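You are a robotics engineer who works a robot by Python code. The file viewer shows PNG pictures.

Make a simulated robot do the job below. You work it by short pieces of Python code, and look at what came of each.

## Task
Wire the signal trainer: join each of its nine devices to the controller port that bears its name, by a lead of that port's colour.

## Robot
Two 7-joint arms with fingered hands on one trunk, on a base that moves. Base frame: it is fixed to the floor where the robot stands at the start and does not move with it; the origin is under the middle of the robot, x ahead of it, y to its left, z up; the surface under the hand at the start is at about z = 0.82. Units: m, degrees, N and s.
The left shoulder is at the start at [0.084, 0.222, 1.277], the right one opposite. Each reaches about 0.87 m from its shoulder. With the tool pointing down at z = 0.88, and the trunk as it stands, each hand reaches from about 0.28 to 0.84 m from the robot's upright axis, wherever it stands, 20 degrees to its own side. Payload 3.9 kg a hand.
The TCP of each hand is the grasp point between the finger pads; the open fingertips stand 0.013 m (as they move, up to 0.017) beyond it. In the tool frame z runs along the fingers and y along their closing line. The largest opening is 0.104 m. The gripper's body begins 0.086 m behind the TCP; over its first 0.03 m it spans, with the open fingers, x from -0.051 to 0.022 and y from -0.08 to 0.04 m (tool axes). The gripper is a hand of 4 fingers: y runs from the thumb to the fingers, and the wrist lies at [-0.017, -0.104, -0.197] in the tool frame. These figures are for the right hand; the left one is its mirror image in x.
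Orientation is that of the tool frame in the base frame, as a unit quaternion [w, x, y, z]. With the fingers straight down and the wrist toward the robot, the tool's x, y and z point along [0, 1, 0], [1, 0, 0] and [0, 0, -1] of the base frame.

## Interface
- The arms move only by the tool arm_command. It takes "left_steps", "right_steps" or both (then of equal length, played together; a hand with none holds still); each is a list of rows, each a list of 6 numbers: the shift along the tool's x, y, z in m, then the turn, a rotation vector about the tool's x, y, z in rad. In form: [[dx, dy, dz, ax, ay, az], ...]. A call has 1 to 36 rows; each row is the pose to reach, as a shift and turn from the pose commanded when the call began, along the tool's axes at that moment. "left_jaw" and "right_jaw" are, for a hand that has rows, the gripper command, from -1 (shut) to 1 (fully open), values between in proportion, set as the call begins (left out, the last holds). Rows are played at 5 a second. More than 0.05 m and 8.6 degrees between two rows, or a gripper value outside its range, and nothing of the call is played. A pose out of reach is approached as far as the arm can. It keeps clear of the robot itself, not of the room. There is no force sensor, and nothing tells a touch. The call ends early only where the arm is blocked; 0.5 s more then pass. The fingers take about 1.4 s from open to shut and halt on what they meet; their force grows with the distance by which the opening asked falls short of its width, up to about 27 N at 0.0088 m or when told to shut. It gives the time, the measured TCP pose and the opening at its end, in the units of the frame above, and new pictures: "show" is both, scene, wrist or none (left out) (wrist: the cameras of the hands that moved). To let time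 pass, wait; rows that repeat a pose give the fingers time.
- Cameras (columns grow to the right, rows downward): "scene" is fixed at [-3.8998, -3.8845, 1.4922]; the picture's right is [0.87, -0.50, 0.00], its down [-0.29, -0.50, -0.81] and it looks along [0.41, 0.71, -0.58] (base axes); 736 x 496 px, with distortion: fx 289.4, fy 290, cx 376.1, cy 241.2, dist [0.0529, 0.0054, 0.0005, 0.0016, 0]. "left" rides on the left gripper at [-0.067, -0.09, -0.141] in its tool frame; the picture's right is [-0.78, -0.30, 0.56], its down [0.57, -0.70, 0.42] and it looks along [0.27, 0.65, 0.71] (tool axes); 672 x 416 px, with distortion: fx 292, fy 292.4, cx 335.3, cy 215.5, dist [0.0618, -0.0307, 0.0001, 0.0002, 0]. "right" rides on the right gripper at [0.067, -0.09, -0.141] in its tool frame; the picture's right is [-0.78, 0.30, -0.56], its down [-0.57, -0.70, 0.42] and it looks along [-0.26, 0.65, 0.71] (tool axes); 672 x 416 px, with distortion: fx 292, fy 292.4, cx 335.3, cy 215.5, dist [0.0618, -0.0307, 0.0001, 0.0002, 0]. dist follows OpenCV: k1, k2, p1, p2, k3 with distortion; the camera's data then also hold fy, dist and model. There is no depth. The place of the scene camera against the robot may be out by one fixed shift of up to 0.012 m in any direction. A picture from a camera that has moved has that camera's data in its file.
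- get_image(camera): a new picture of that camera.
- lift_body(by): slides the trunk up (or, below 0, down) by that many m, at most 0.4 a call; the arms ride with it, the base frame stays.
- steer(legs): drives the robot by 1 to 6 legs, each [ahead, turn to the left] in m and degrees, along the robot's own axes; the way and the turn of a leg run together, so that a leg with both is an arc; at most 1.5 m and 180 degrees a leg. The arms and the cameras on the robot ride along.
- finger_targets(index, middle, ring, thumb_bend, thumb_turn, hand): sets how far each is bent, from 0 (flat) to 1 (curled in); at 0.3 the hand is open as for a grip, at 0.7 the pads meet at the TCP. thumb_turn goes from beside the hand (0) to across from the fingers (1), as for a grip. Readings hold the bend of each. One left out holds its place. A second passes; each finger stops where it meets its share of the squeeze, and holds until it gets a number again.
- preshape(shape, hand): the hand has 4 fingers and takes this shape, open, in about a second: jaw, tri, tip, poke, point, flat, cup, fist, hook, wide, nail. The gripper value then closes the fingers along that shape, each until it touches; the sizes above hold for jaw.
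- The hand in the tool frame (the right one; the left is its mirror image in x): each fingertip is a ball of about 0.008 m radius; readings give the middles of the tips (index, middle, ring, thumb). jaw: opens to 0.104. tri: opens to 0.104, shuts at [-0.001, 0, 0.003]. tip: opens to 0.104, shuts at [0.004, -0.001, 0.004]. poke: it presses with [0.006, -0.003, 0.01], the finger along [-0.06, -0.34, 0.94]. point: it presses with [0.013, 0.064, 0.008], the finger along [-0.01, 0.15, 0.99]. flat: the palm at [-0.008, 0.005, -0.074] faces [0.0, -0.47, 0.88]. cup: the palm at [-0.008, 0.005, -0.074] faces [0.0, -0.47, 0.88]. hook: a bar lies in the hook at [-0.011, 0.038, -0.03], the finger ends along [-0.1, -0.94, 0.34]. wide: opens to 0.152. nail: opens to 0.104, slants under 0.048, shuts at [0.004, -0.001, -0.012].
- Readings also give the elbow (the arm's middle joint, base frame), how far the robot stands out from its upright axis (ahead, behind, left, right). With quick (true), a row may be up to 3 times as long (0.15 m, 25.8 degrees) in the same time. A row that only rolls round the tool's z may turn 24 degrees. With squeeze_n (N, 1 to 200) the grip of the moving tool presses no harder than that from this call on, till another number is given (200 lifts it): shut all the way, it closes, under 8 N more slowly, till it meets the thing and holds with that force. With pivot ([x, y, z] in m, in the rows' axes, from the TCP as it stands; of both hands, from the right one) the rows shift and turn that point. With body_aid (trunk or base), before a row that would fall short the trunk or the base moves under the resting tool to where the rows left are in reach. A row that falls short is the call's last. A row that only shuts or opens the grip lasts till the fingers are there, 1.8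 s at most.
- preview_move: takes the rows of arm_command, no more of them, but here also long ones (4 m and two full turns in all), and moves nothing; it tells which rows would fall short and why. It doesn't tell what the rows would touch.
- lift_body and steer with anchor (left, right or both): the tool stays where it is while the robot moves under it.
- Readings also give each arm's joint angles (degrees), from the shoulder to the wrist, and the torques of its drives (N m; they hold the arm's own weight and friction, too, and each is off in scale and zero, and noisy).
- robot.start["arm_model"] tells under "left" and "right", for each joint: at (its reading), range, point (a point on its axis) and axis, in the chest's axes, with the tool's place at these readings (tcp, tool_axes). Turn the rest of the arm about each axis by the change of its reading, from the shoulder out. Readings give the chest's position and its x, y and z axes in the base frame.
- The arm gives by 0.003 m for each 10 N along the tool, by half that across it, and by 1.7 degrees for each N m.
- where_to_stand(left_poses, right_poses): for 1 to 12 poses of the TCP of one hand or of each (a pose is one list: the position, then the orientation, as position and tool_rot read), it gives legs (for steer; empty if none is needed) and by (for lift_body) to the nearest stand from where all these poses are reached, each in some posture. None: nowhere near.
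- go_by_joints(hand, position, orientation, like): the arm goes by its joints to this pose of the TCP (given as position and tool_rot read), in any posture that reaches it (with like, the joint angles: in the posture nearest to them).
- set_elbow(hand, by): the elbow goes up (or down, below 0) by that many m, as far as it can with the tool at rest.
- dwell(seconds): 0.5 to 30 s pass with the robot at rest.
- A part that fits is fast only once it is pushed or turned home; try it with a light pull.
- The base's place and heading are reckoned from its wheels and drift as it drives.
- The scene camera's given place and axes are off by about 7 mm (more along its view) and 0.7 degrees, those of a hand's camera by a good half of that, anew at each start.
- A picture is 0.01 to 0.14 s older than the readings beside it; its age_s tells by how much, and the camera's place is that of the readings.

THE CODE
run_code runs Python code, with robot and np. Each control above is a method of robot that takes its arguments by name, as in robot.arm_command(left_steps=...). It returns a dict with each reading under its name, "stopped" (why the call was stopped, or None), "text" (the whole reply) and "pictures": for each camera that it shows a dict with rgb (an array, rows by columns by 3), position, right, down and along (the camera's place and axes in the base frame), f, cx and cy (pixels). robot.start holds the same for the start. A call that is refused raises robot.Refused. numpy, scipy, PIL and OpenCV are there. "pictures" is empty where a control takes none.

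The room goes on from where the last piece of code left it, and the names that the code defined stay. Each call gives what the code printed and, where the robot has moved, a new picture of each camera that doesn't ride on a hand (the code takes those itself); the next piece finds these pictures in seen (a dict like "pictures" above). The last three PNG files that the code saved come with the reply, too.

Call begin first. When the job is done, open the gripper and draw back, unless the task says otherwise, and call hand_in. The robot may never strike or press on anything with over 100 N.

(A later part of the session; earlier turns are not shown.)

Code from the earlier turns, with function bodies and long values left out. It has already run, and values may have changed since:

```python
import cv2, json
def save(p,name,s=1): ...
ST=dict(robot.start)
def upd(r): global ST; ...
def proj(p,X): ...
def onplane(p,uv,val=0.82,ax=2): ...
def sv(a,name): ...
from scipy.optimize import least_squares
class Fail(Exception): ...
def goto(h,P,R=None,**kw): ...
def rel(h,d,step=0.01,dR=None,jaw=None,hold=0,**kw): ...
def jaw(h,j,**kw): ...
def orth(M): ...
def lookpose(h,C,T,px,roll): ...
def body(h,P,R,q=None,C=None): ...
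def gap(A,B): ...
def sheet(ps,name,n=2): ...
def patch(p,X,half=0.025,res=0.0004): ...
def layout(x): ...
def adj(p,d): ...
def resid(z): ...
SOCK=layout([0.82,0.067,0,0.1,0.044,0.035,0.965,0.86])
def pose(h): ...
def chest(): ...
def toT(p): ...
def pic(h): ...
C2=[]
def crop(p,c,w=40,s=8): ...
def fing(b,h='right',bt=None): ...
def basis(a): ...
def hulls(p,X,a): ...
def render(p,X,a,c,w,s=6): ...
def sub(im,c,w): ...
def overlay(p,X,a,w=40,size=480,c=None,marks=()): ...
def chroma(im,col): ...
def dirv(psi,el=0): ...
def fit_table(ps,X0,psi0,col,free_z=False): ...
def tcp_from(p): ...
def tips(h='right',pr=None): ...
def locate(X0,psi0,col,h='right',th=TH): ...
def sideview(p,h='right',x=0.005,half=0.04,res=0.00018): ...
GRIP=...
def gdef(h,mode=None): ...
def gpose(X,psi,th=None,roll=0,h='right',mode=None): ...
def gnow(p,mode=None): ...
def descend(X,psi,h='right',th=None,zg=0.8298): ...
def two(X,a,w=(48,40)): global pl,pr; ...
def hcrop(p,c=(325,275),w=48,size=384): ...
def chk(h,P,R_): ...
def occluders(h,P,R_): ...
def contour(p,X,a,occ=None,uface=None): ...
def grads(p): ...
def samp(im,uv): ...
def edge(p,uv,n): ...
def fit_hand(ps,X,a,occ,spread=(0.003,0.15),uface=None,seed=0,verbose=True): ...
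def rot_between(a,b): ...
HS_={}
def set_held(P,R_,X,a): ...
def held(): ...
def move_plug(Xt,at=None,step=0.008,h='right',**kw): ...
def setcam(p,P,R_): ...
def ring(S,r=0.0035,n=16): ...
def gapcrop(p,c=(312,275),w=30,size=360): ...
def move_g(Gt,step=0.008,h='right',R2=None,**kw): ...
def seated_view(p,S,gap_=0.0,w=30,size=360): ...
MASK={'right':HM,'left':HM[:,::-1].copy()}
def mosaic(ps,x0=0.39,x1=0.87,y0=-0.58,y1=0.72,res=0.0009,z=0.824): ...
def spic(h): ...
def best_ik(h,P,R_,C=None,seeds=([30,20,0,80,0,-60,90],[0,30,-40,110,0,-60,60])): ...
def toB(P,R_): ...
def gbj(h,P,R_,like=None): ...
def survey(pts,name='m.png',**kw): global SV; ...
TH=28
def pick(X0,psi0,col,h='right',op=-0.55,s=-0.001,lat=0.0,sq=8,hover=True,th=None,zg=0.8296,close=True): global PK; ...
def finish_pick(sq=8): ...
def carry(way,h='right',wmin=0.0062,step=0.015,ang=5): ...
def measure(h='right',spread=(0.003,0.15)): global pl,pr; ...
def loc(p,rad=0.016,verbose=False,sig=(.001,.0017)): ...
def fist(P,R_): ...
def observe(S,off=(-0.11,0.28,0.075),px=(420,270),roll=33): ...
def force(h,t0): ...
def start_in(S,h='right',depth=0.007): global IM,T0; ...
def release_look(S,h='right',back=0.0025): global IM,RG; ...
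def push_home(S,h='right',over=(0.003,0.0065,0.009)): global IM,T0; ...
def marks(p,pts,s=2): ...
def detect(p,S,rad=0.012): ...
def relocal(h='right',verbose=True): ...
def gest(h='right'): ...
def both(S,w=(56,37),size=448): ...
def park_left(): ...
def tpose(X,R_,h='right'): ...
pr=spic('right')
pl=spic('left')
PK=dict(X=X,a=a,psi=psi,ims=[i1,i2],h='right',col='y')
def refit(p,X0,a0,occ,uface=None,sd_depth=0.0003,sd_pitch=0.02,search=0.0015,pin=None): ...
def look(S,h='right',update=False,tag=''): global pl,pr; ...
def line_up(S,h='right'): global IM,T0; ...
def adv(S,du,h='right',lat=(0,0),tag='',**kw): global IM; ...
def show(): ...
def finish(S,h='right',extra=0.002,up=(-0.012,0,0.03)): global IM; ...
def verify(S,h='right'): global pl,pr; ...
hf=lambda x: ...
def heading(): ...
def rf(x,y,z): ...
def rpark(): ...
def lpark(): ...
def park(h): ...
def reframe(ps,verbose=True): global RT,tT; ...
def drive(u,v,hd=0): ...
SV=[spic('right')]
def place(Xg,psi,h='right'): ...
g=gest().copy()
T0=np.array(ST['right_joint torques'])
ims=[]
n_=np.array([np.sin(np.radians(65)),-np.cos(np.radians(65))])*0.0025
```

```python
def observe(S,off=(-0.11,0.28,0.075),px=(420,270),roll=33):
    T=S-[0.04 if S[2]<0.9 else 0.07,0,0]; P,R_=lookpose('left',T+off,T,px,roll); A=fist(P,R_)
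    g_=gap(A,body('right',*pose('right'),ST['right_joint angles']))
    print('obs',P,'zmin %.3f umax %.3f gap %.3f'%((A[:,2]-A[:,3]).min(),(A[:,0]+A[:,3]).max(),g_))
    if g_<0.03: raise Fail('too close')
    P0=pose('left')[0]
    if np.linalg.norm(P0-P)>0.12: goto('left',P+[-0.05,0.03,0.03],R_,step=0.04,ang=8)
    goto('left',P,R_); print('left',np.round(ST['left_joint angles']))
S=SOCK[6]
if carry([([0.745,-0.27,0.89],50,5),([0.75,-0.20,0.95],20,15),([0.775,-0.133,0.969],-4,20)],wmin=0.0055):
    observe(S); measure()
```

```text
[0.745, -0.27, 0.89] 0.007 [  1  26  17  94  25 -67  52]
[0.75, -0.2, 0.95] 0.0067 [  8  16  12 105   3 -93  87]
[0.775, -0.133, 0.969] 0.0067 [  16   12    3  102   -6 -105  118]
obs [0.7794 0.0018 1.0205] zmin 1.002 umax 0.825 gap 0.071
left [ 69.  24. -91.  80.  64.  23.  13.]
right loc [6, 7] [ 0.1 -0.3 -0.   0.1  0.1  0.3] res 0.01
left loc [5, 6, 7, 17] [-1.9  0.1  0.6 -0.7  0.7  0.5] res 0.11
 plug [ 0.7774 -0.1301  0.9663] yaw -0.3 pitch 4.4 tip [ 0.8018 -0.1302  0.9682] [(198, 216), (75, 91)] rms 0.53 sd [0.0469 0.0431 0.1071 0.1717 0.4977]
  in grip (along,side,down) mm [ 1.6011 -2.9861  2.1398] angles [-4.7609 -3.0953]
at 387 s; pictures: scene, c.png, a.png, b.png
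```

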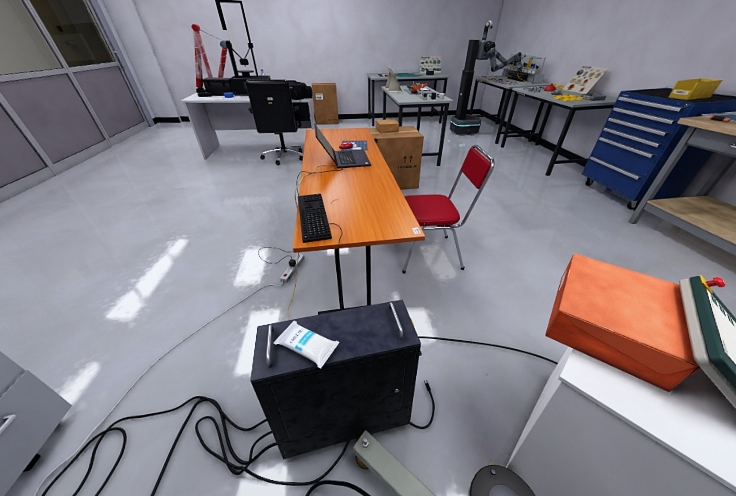

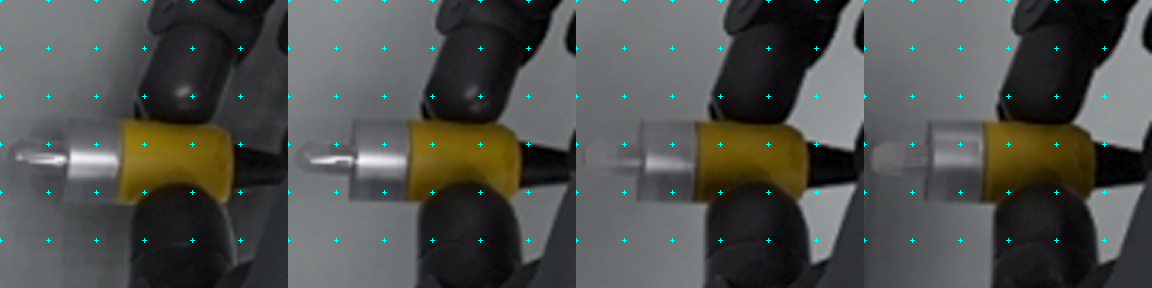

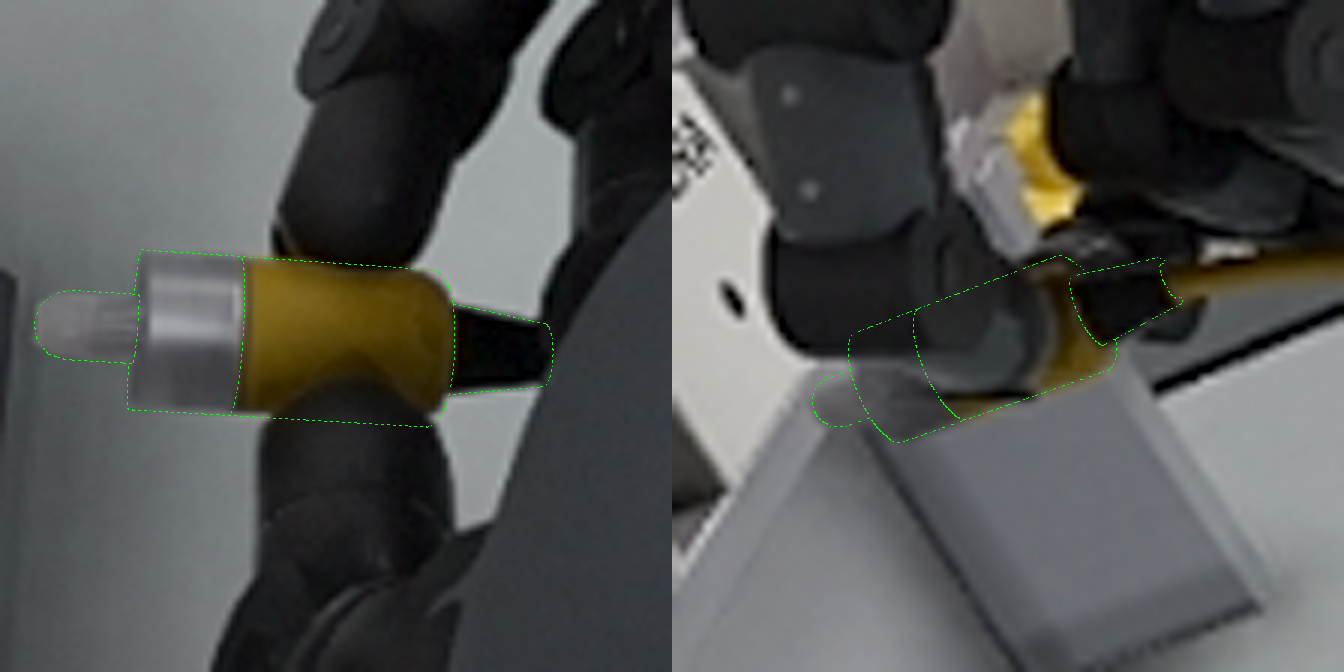

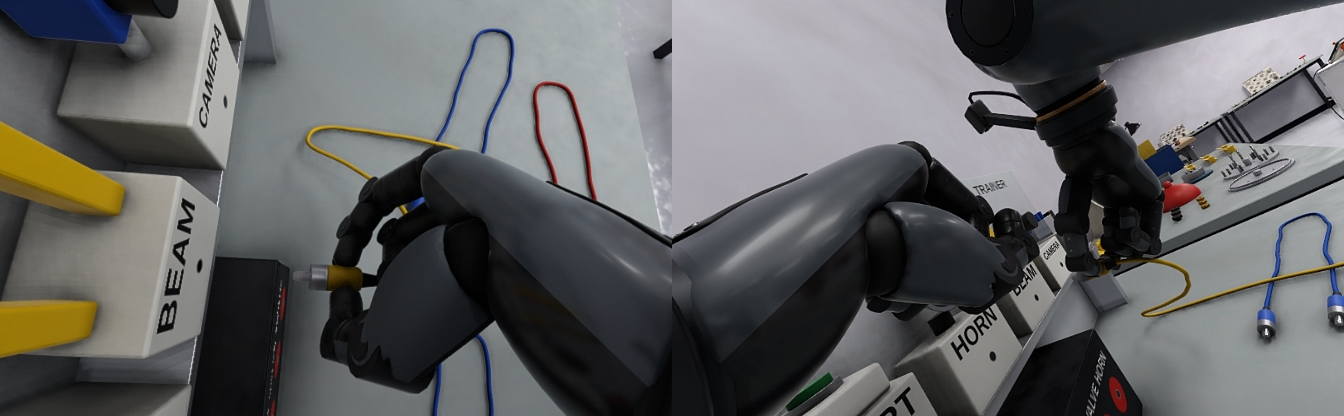

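```python
for uv in [(182,177),(147,357),(215,202),(188,140),(222,168),(195,335)]: print(uv,onplane(pr,uv,0.855,0))
def faceview(p,S,half=0.06,res=0.00025):
    im,ok,P=patch(p,S,half,res); im=im.copy()
    for dv in np.arange(-0.05,0.051,0.01):
        for dz in np.arange(-0.05,0.051,0.01): cv2.drawMarker(im,(int(round((half-dv)/res)),int(round((half-dz)/res))),(255,0,0),cv2.MARKER_CROSS,5,1)
    return im
sheet([faceview(C2[8],SOCK[4]),faceview(C2[8],SOCK[5]),faceview(C2[3],SOCK[3]),faceview(C2[11],SOCK[0]),faceview(C2[11],SOCK[1]),faceview(C2[6],SOCK[6])],'a.png',3)
```

```text
(182, 177) [ 0.855  -0.1701  1.0004]
(147, 357) [ 0.855  -0.0959  1.0004]
(215, 202) [ 0.855  -0.1709  0.957 ]
(188, 140) [ 0.855  -0.1881  1.001 ]
(222, 168) [ 0.855  -0.1938  0.954 ]
(195, 335) [ 0.855  -0.0967  0.9546]
at 387 s; pictures: a.png
```

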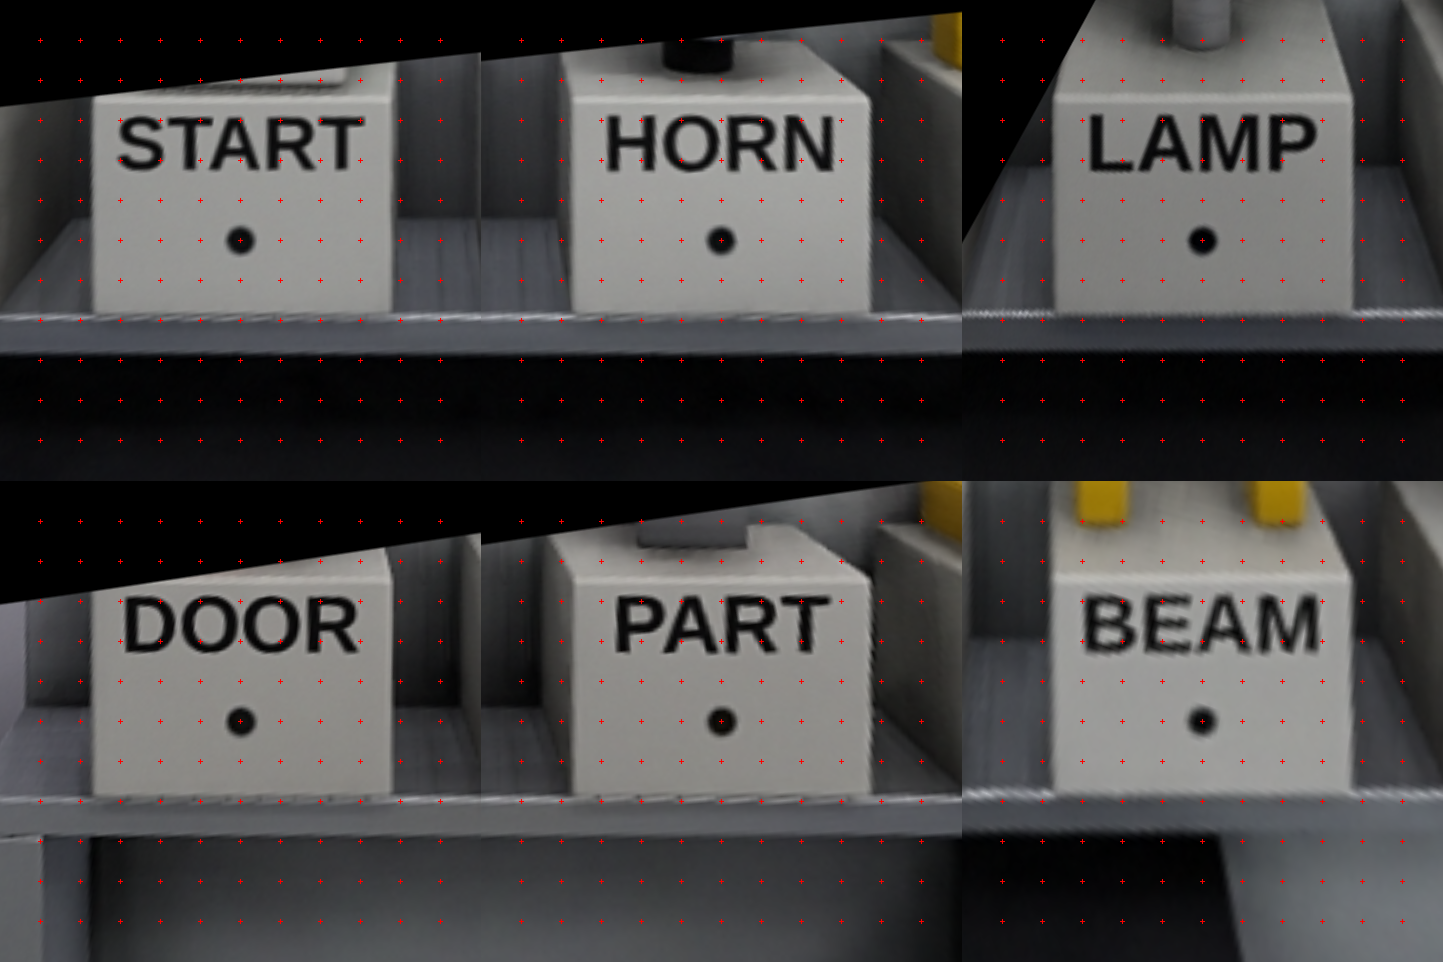

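```python
def boxloc(p,verbose=False,sig=(.0012,.0017)):
    W=[];D=[]
    for S_ in SOCK[:9]:
        if abs(S_[1]-p['position'][1])>0.16: continue
        for sg in (-1,1):
            for u_ in np.arange(0.858,0.870,0.002): W.append([u_,S_[1]+sg*0.0371,1.0011]); D.append([1,0,0])
        if p['position'][0]>0.835:
            for dv in np.arange(-0.033,0.034,0.006): W.append([0.8554,S_[1]+dv,1.0011]); D.append([0,1,0])
    W=np.array(W);D=np.array(D,float); uv=proj(p,W); ok=(uv[:,0]>8)&(uv[:,0]<663)&(uv[:,1]>8)&(uv[:,1]<407); W,D,uv=W[ok],D[ok],uv[ok]
    ok=MASK[p['h']][uv[:,1].astype(int),uv[:,0].astype(int)]>0; W,D=W[ok],D[ok]
    if len(W)<6: return p
    o=p.get('obs',{}); x=np.zeros(6)
    for rng_ in (6,2.5):
        q=adj(p,x); uv=proj(q,W); t=proj(q,W+D*1e-3)-uv; t/=np.linalg.norm(t,axis=1)[:,None]; n=np.c_[-t[:,1],t[:,0]]
        ts=np.linspace(-rng_,rng_,49); e=edge(q,uv[:,None]+ts[None,:,None]*n[:,None],n[:,None]); k=e.argmax(1); pk=e.max(1); good=(k>0)&(k<48)&(pk>8); tg=uv+n*ts[k][:,None]; w=np.sqrt(pk/(pk+25))
        def res(d):
            q=adj(p,d); r=[d/([sig[0]]*3+[sig[1]]*3),(((proj(q,W)-tg)*n).sum(1)*w/1.2)[good]]
            if o: r.append(((proj(q,SOCK[list(o)])-np.array([f[0] for f in o.values()]))/0.2).ravel())
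            return np.concatenate(r)
        s=least_squares(res,x,loss='cauchy',f_scale=1.5,x_scale=1e-3); x=s.x
    q=adj(p,x); q['obs']=dict(o); q['box']=int(good.sum()); q['boxW']=W
    if verbose: print(' boxloc',good.sum(),len(W),(x*1000).round(1),'cost %.1f'%s.cost)
    return q
def relocal(h='right',verbose=True):
    p=pic(h); P,R_=tcp_from(p); P=0.35*P+0.65*HS_['P']; R_=orth(0.35*R_+0.65*HS_['R']); p=setcam(p,P,R_); q=loc(p,verbose=verbose,sig=(.0012,.0017))
    if p['position'][2]>1.08 and p['position'][0]>0.79:
        p['obs']=q['obs']; q=boxloc(p,verbose)
    P2,R2=tcp_from(q)
    if verbose: print(' reloc shift mm',(P2-HS_['P'])*1000)
    HS_['P'],HS_['R']=P2,R2; return q
q=boxloc(pr,True); print(tcp_from(q)[0]-tcp_from(pr)[0])
line_up(S); q=relocal(); sv(np.hstack([marks(q,q['boxW'],2)[:,:800],marks(pl,ring(S),2)[:,500:1140]]),'b.png'); show()
```

```text
boxloc 18 21 [-0.1  0.   0.1  0.2  0.1  0.1] cost 3.6
[ 0.     -0.     -0.0001]
pre lm [] slip [ 0.  0. -0.] yaw -0.3 pitch 0.1 tipc-sock [-7.5  0.9  1.1] gap 13.5 w 0.0079 q 0.94
pre lm [] slip [ 0.1 -0.1 -0. ] yaw 0.5 pitch 0.0 tipc-sock [-7.7 -0.9  0.5] gap 13.7 w 0.0071 q 0.96
pre lm [] slip [-0.  0.  0.] yaw -0.9 pitch 0.3 tipc-sock [-6.8 -0.3 -0.7] gap 12.8 w 0.0071 q 0.95
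right loc NONE
 boxloc 34 45 [-0.8 -0.6  0.3  0.2  0.1  1. ] cost 7.7
 reloc shift mm [ 0.3351 -0.6089 -0.189 ]
at 391 s; pictures: scene, b.png, a.png
```

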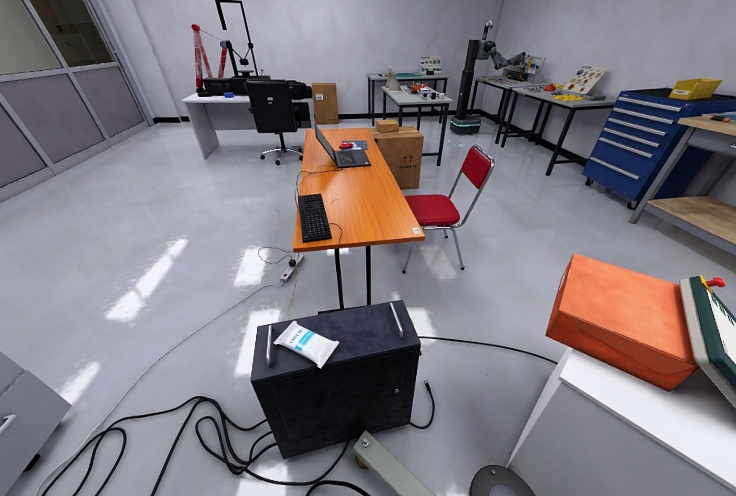

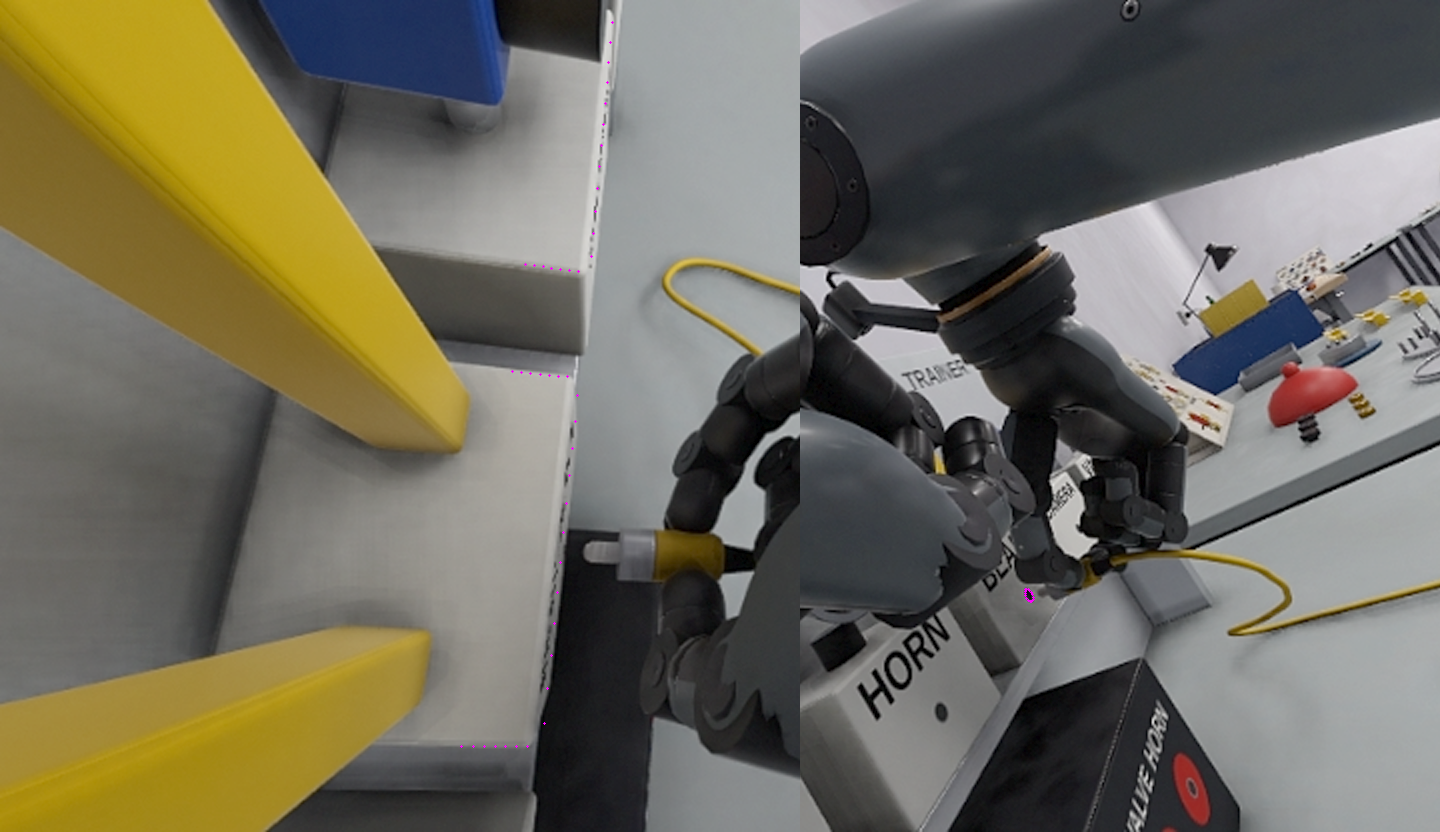

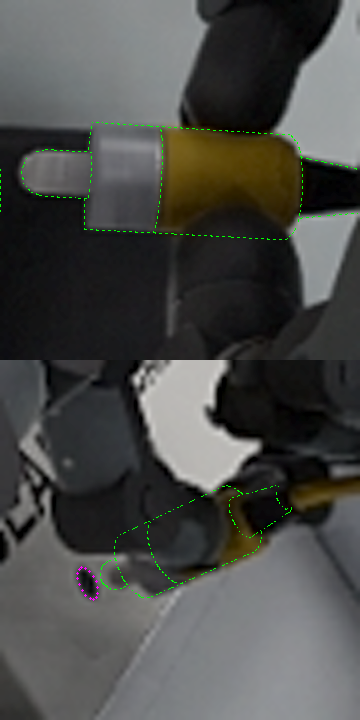

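```python
def adv(S,du,h='right',lat=(0,0),tag='',**kw):
    global IM
    X,a=held(); move_plug(X+[du,lat[0],lat[1]],step=0.002,h=h,**kw); HS_['cmd']+=du; F=force(h,T0)
    X,a,im=look(S,h,update=True,tag='%s cmd %.1f F %s'%(tag,(HS_['cmd']+0.0275-S[0])*1000,F.round(1))); IM+=im
    return X,a,F
def push(S,h='right',sq=18):
    x0=HS_['x'].copy(); X,a=held(); e=(S-X-a*0.0245)[1:]
    HS_['cmd']=X[0]
    X,a,F=adv(S,S[0]-0.0275+0.003-X[0],h,lat=np.clip(e*0.5,-.0007,.0007)); X,a,F=adv(S,0.003,h)
    e=X+a*0.0245-S
    if np.hypot(e[1],e[2])>0.003 or e[0]<-0.0028: show(); raise Fail('not started')
    jaw(h,-1,squeeze_n=sq); done=False
    for k in range(7):
        lat=np.clip((S-X)[1:]*0.5,-0.001,0.001)
        X,a,F=adv(S,0.0025,h,lat=lat); g_=S[0]-(X+a*0.0185)[0]
        if g_<0.001: done=True; break
        if F[0]>20 or ST[h+'_width']<0.004 or np.linalg.norm(HS_['x']-x0)>0.0065 or a[0]<np.cos(np.radians(9)): break
    show(); return done
if push(S): finish(S)
```

```text
cmd 3.0 F [0.6 0.2 0.1] lm [] slip [-0. -0.  0.] yaw 0.6 pitch -0.1 tipc-sock [-2.4 -0.8 -0.9] gap 8.4 w 0.0071 q 0.96
 cmd 6.0 F [2.8 0.5 0.6] lm [] slip [-0.8 -0.1  0.1] yaw 2.1 pitch -0.1 tipc-sock [-1.1 -0.4  1. ] gap 7.1 w 0.0073 q 0.94
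 cmd 8.5 F [3.4 1.3 0.9] lm [] slip [-0.8 -0.4  0.2] yaw 2.5 pitch -0.1 tipc-sock [-0.5 -0.5  0.3] gap 6.5 w 0.0062 q 0.95
 cmd 11.0 F [6.  1.8 1.4] lm [] slip [-0.2 -0.1  0. ] yaw 1.6 pitch -0.1 tipc-sock [ 0.8 -0.4 -0.3] gap 5.2 w 0.0062 q 0.93
 cmd 13.5 F [8.9 2.  1.5] lm [] slip [-0.6 -0.   0.1] yaw 1.9 pitch -0.1 tipc-sock [ 1.5 -0.5 -0.3] gap 4.5 w 0.0062 q 0.91
 cmd 16.0 F [11.4  3.3  2.7] lm [] slip [-0.9 -0.2  0.2] yaw 1.0 pitch -0.2 tipc-sock [ 2.4 -0.4  0.3] gap 3.6 w 0.0063 q 0.82
 cmd 18.5 F [9.4 3.7 1.9] lm [] slip [ 0.2 -0.  -0. ] yaw 0.2 pitch -0.1 tipc-sock [ 5.8 -0.2  0.4] gap 0.2 w 0.0063 q 0.84
final F [12.2  3.3  1.8]
unloaded F [ 2.4  2.2 -0.4]
right loc NONE
left loc [5, 7, 17] [-1.5 -0.2  0.7  0.1  0.1  0.2] res 0.10
VERIFY gap 0.4 mm, lateral [ 0.8 -0.1] q 1.00
at 403 s; pictures: scene, a.png, b.png
```

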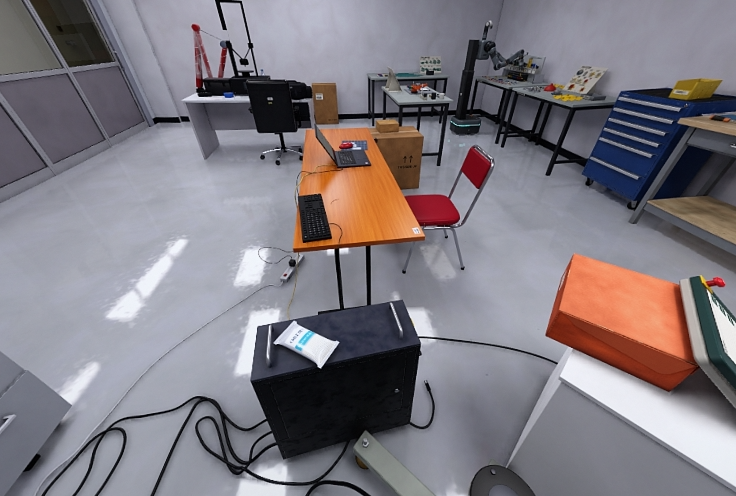

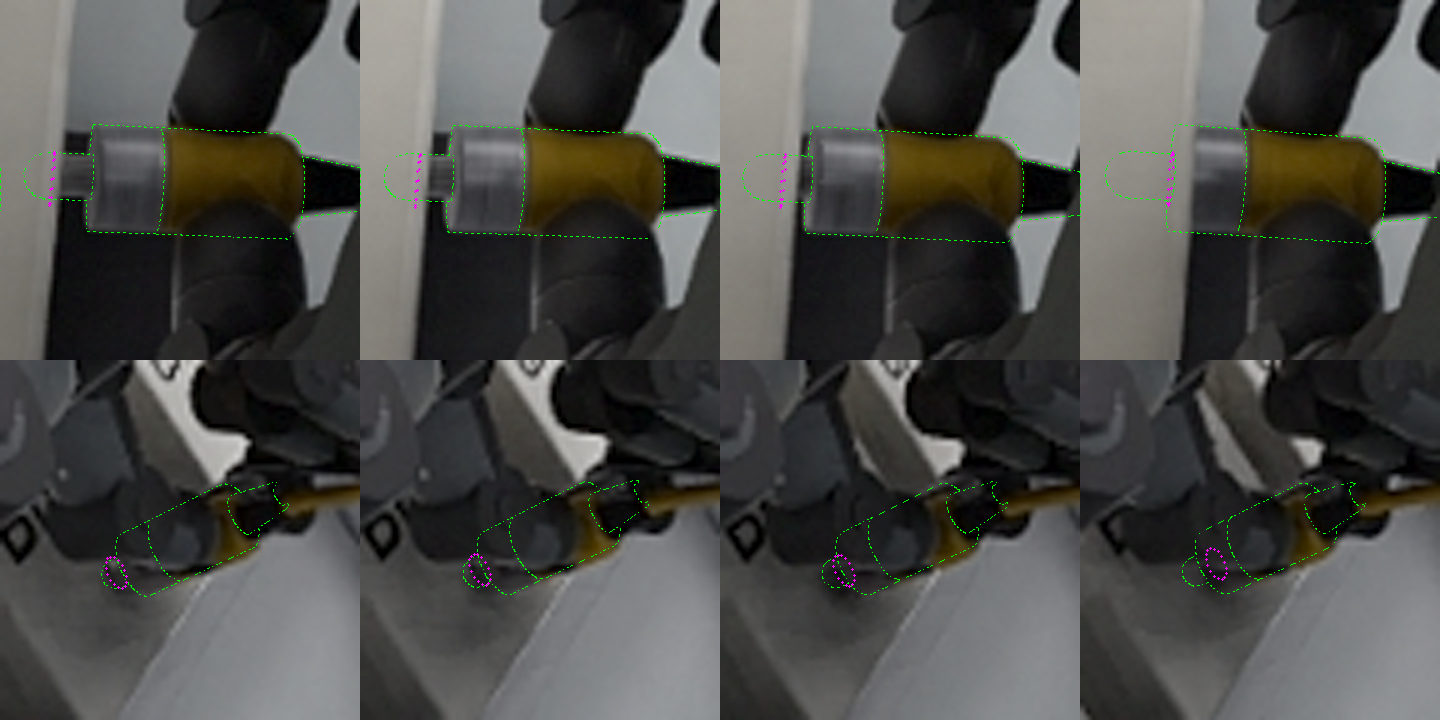

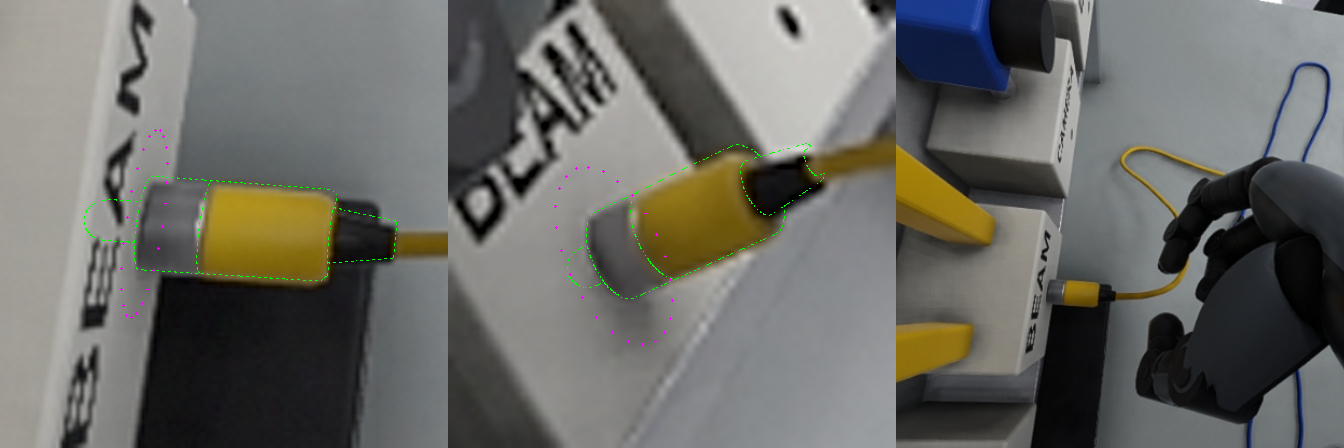

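```python
def pick(X0,psi0,col,h='right',op=-0.57,s=-0.001,lat=0.0,sq=8,hover=True,th=None,zg=0.8275,close=True,dpsi=0.0):
    global PK,T0
    th=TH if th is None else th
    if ST[h+'_shape']!='nail': upd(robot.preshape(shape='nail',hand=h))
    a=dirv(psi0)
    if hover: goto(h,*gpose(np.array([X0[0],X0[1],0.872])-0.04*a,psi0+dpsi,th,0,h),jaw=op)
    else: jaw(h,op)
    p=loc(pic(h)); X,a,psi=fit_table([p],(X0[0],X0[1],0.8268),psi0,col); ims=[overlay(p,X,a,45,360)]
    HS_['P'],HS_['R']=tcp_from(p); R2=gpose(X,psi+dpsi,th,0,h)[1]; n=np.array([-a[1],a[0],0])
    Gt=X+a*s+n*lat
    move_g([Gt[0],Gt[1],0.846],0.015,h,R2)
    p=loc(pic(h)); P,R_=tcp_from(p); HS_['P']=(HS_['P']+P)/2; p=setcam(p,HS_['P'],HS_['R'])
    try:
        X2,a2,psi2=fit_table([p],X,psi,col)
        if np.linalg.norm(X2-X)<0.004: Gt=Gt+(X2-X); X=X2
        else: print('second fit differs',X2-X)
    except Fail as e: print('no second fit')
    ims.append(overlay(p,X,a,60,360,(325 if h=='right' else 347,290))); print('plug at',X,'psi %.1f'%psi)
    move_g([Gt[0],Gt[1],0.837],0.006,h); T0=np.array(ST[h+'_joint torques']); z_=zg
    for k in range(3):
        move_g([Gt[0],Gt[1],z_],0.004,h); F=force(h,T0); zr=(pose(h)[0]+pose(h)[1]@gdef(h)[0])[2]; print('  z',round(z_,4),'read %.4f'%zr,'F',F.round(1))
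        if F[2]<-1.5: break
        z_-=0.0013
    ims.append(hcrop(pic(h),(335,272),45,360)); print('down',np.round(ST[h+'_joint angles']))
    PK=dict(X=X,a=a,psi=psi,ims=ims,h=h,col=col)
    if close: finish_pick(sq)
    else: sheet(ims,'a.png',4)
def scan(pts,box,res=0.0005,h='right'):
    global SV
    SV=[]
    for w in pts:
        goto(h,*gpose(w[0],w[1],w[2] if len(w)>2 else 10,0,h),step=0.04,ang=8); SV.append(spic(h))
    sv(mosaic(SV,*box,res),'m.png')
rel('right',[-0.06,0,0.0],step=0.03); park('left')
scan([([0.66,-0.22,1.0],60),([0.58,-0.33,0.97],90),([0.58,-0.45,0.97],90)],(0.42,0.87,-0.58,0.1)); save(SV[1],'r.png',2)
```

```text
at 413 s; pictures: scene, m.png, r.png
```

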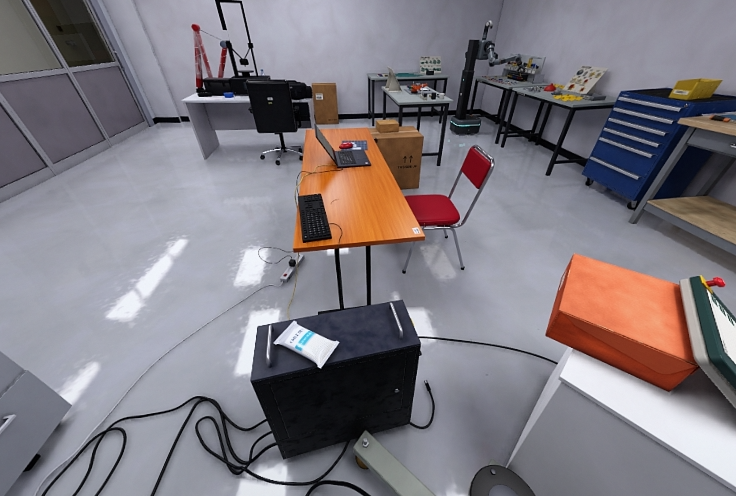

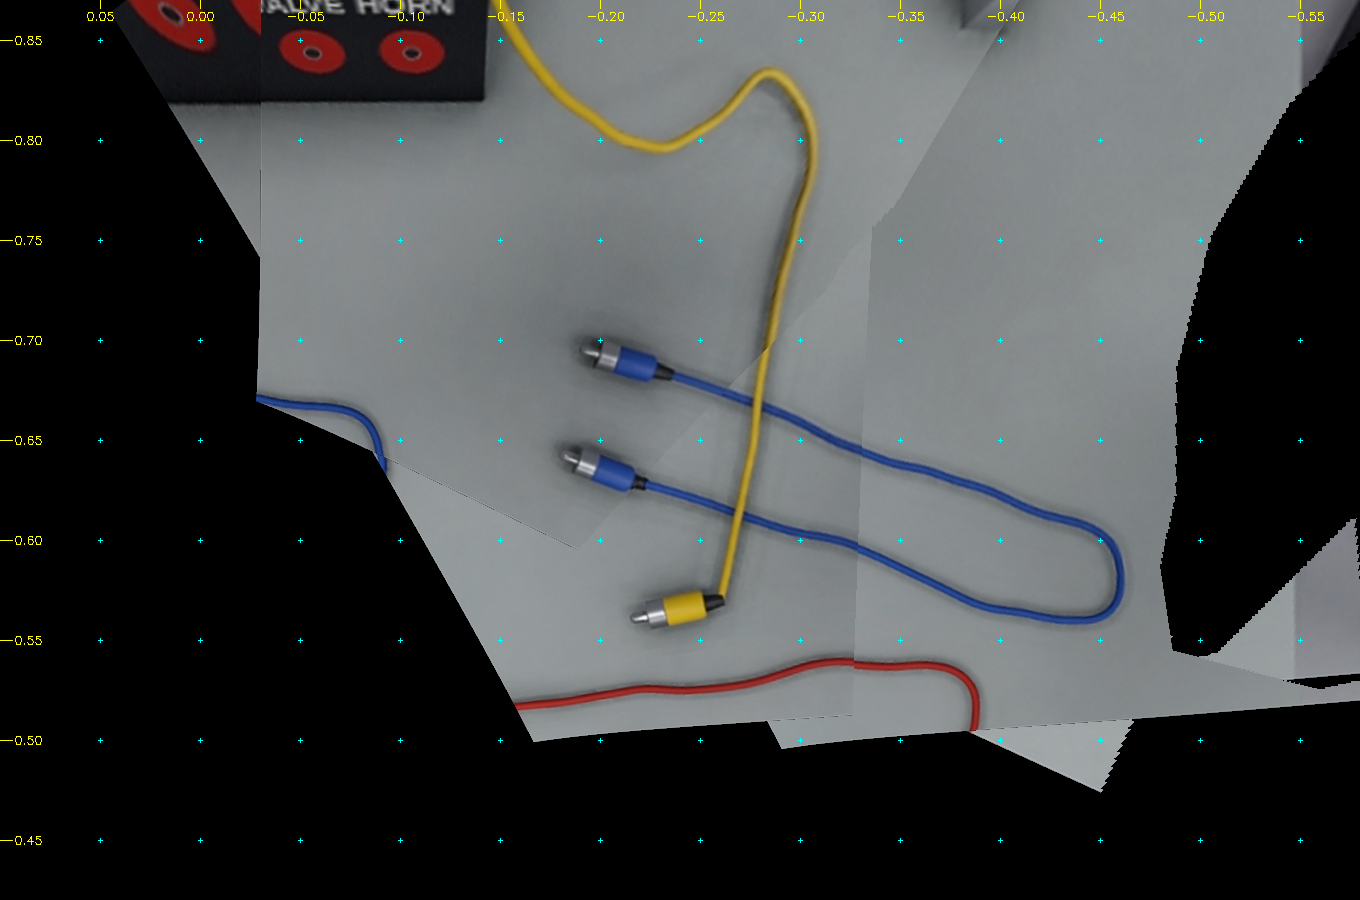

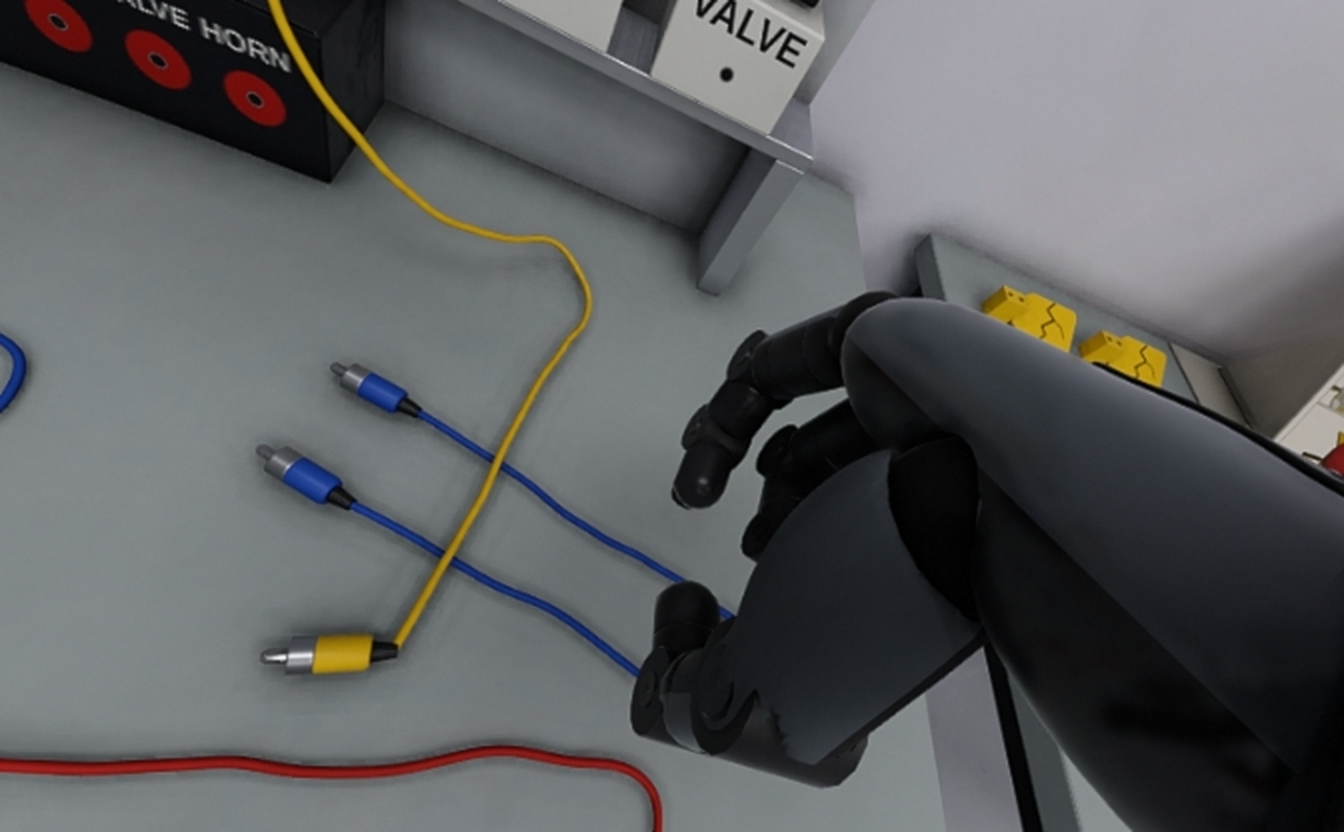

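```python
TH=27
goto('right',*gpose([0.57,-0.30,0.91],100),step=0.04)
pick((0.566,-0.243),100,'y')
```

```text
plug at [ 0.5658 -0.2427  0.8268] psi 107.9
  z 0.8275 read 0.8300 F [-0.8 -0.4 -3.1]
down [-19.  31.  27.  97.  71. -75. -22.]
width 0.0117 0.008 [0.0078, 0.0088, -0.0123] [0.0004, -0.0154, -0.013]
at 421 s; pictures: scene, a.png
```

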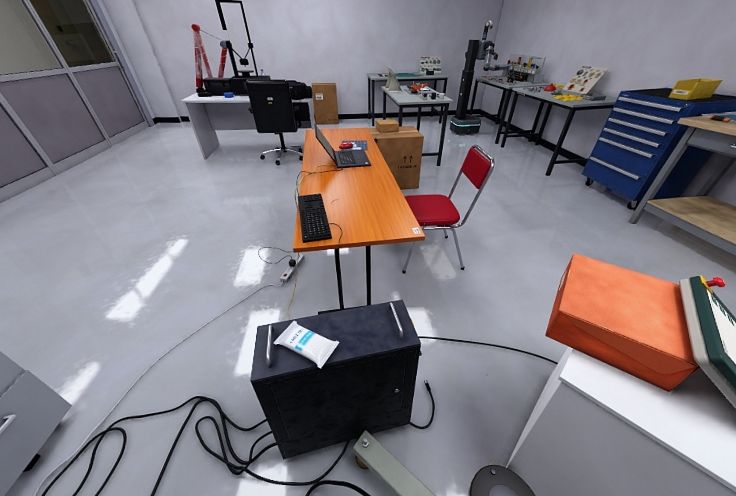

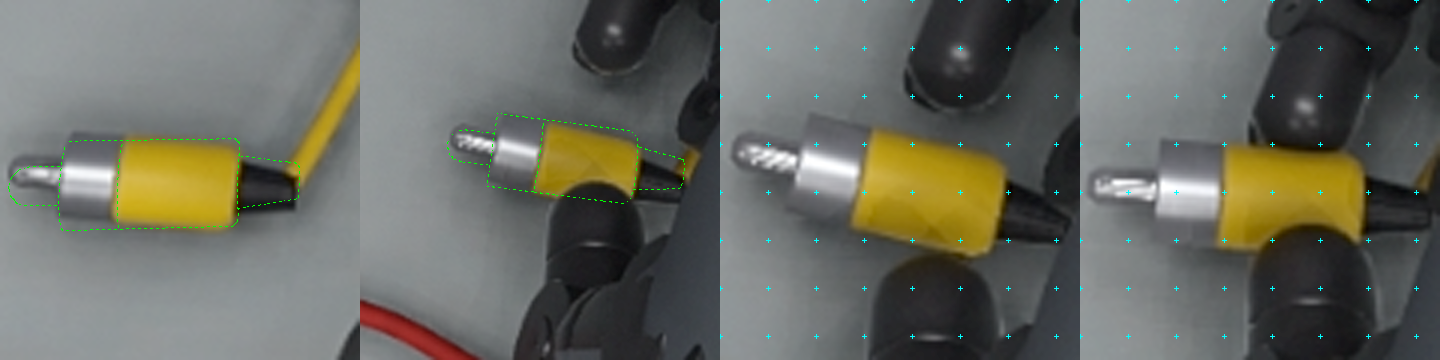

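```python
S=SOCK[11]
if carry([([0.58,-0.21,0.91],95,0),([0.64,-0.06,0.97],65,10),([0.71,0.09,0.95],25,20),([0.748,0.15,0.90],0,20),([0.748,0.155,0.864],-3,20)],wmin=0.0055):
    observe(S); measure()
```

```text
[0.58, -0.21, 0.91] 0.008 [-25  27  29 118  62 -76   3]
[0.64, -0.06, 0.97] 0.0079 [-15  18   2 136  18 -91  58]
[0.71, 0.09, 0.95] 0.0079 [   7   12  -28  118   -4 -107  120]
[0.748, 0.15, 0.9] 0.0079 [  17    4  -36   96   -9 -106  152]
[0.748, 0.155, 0.864] 0.0079 [  17    3  -37   90   -9 -102  157]
obs [0.7744 0.2898 0.9155] zmin 0.897 umax 0.820 gap 0.081
left [ 18.  22. -10.  79. 112. -66. -83.]
right loc [11, 12, 13, 14] [-0.4 -0.7  0.7  0.1  0.1  1.3] res 0.07
left loc [4, 5, 12, 13] [-1.8  0.1  0.6  0.6 -0.6  0.9] res 0.12
 plug [0.7524 0.1562 0.8628] yaw 0.6 pitch 0.1 tip [0.7769 0.1564 0.8629] [(166, 198), (92, 100)] rms 0.50 sd [0.0501 0.0491 0.0856 0.1926 0.35  ]
  in grip (along,side,down) mm [ 2.2964 -1.6696  3.1165] angles [-3.539   1.2552]
at 435 s; pictures: scene, c.png, a.png, b.png
```

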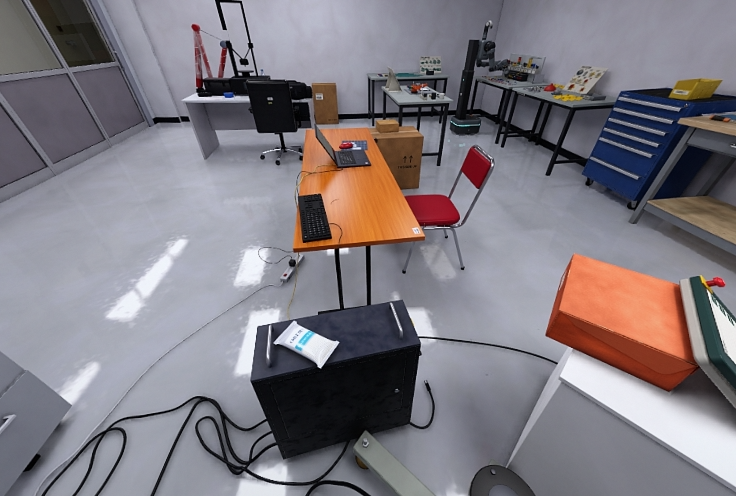

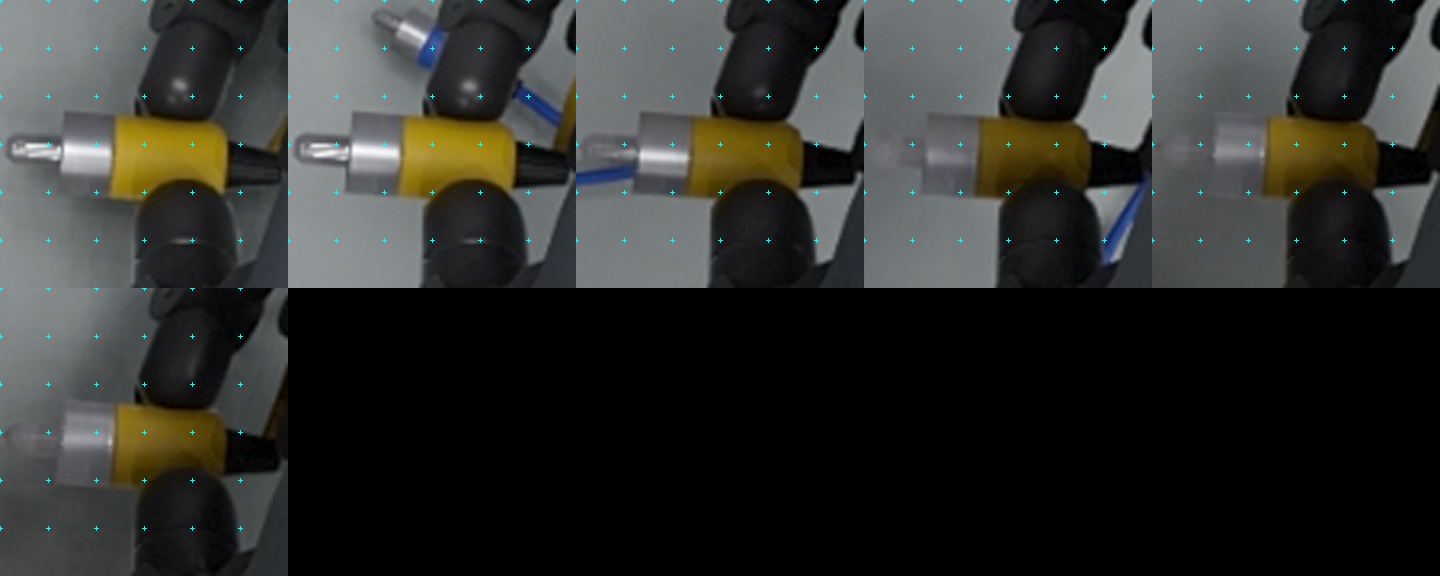

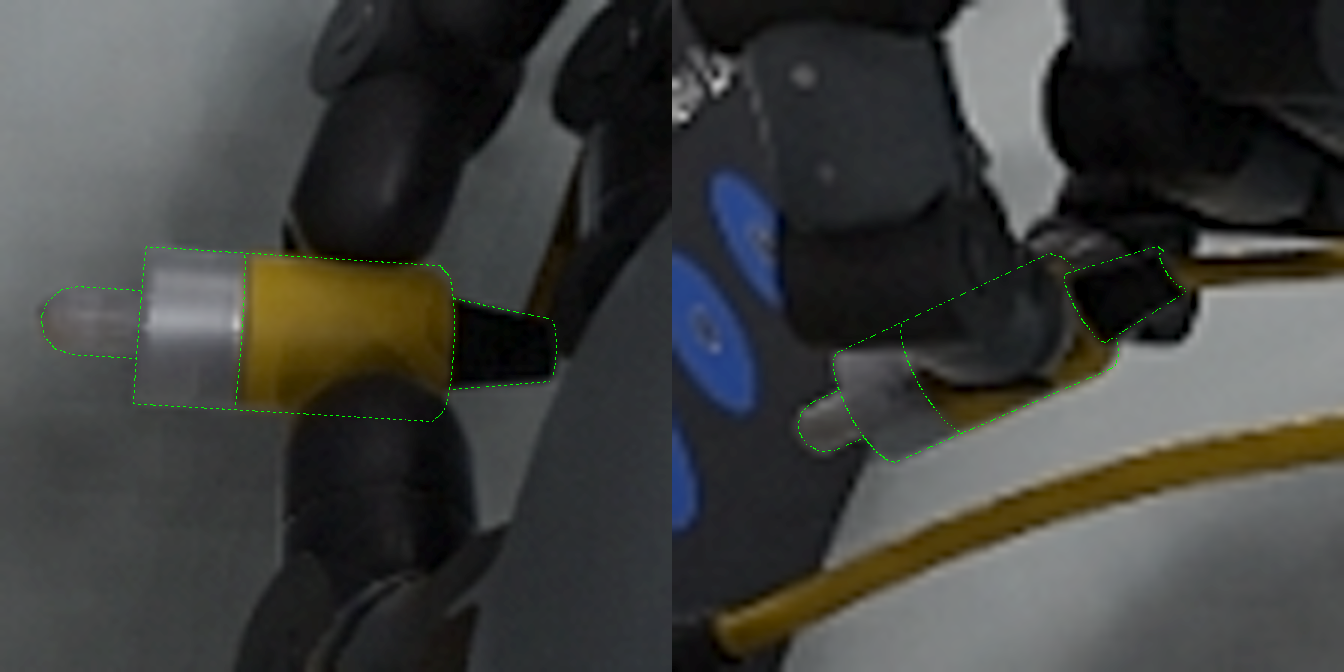

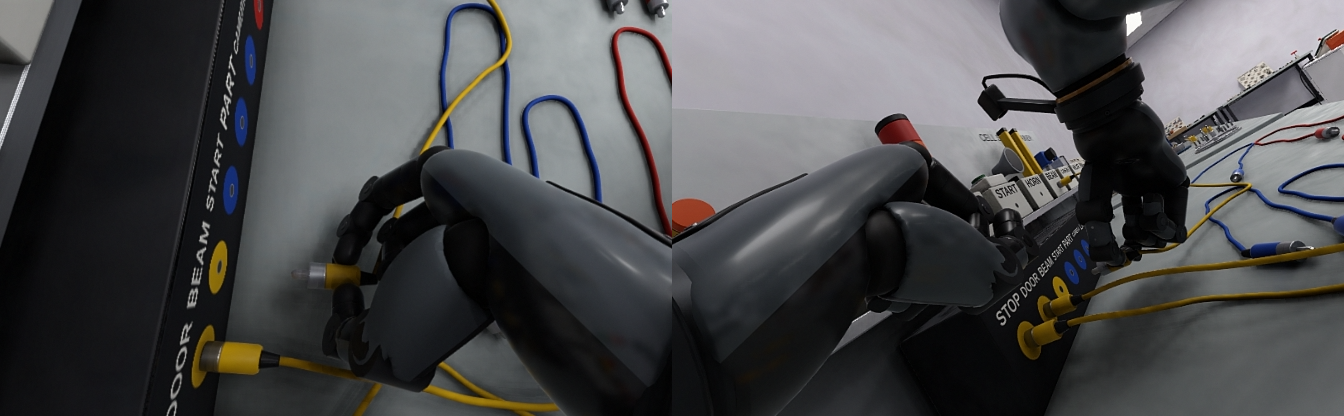

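```python
line_up(S)
if push(S): finish(S)
```

```text
pre lm [] slip [-0.  0.  0.] yaw 0.1 pitch -0.0 tipc-sock [-8.3  0.6  0. ] gap 14.3 w 0.0079 q 0.92
pre lm [] slip [-0. -0.  0.] yaw 0.0 pitch 0.0 tipc-sock [-6.7  0.3 -0.2] gap 12.7 w 0.0079 q 0.89
 cmd 3.0 F [ 2.6 -0.   0.1] lm [3] slip [-0.8 -0.   0.1] yaw 1.7 pitch -0.0 tipc-sock [-1.6 -0.2 -0.1] gap 7.6 w 0.0077 q 0.91
 cmd 6.0 F [ 5.8  0.9 -0.9] lm [3] slip [-0.4  0.   0. ] yaw 1.5 pitch -0.0 tipc-sock [-0.7 -0.1 -0.3] gap 6.7 w 0.0059 q 0.93
 cmd 8.5 F [7.4 2.1 1.5] lm [3] slip [-1.2 -0.5  0.1] yaw 3.1 pitch -0.1 tipc-sock [ 0.2 -0.4 -0.2] gap 5.8 w 0.0052 q 0.90
 cmd 11.0 F [10.6  3.1  1.1] lm [3] slip [-0.2 -0.1  0. ] yaw 2.1 pitch -0.2 tipc-sock [ 1.  -0.3 -0.7] gap 5.0 w 0.0052 q 0.88
 cmd 13.5 F [8.9 3.7 2. ] lm [3] slip [-0.4 -0.   0.1] yaw 2.2 pitch -0.2 tipc-sock [ 3.7 -0.2 -0.1] gap 2.3 w 0.0052 q 0.83
 cmd 16.0 F [9.5 4.1 1.3] lm [3] slip [-0. -0.  0.] yaw 2.0 pitch -0.2 tipc-sock [ 5.3  0.  -0.5] gap 0.7 w 0.0052 q 0.88
final F [12.8  2.5  0.8]
unloaded F [ 2.1  2.6 -0.3]
right loc [12, 13, 14, 15] [-0.2 -1.   0.2 -0.3  0.   0.7] res 0.09
left loc [4, 5, 13] [-0.3  0.4  0.7 -0.   0.   0.9] res 0.14
VERIFY gap 0.5 mm, lateral [ 0.2 -0.1] q 0.99
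at 451 s; pictures: scene, a.png, b.png
```

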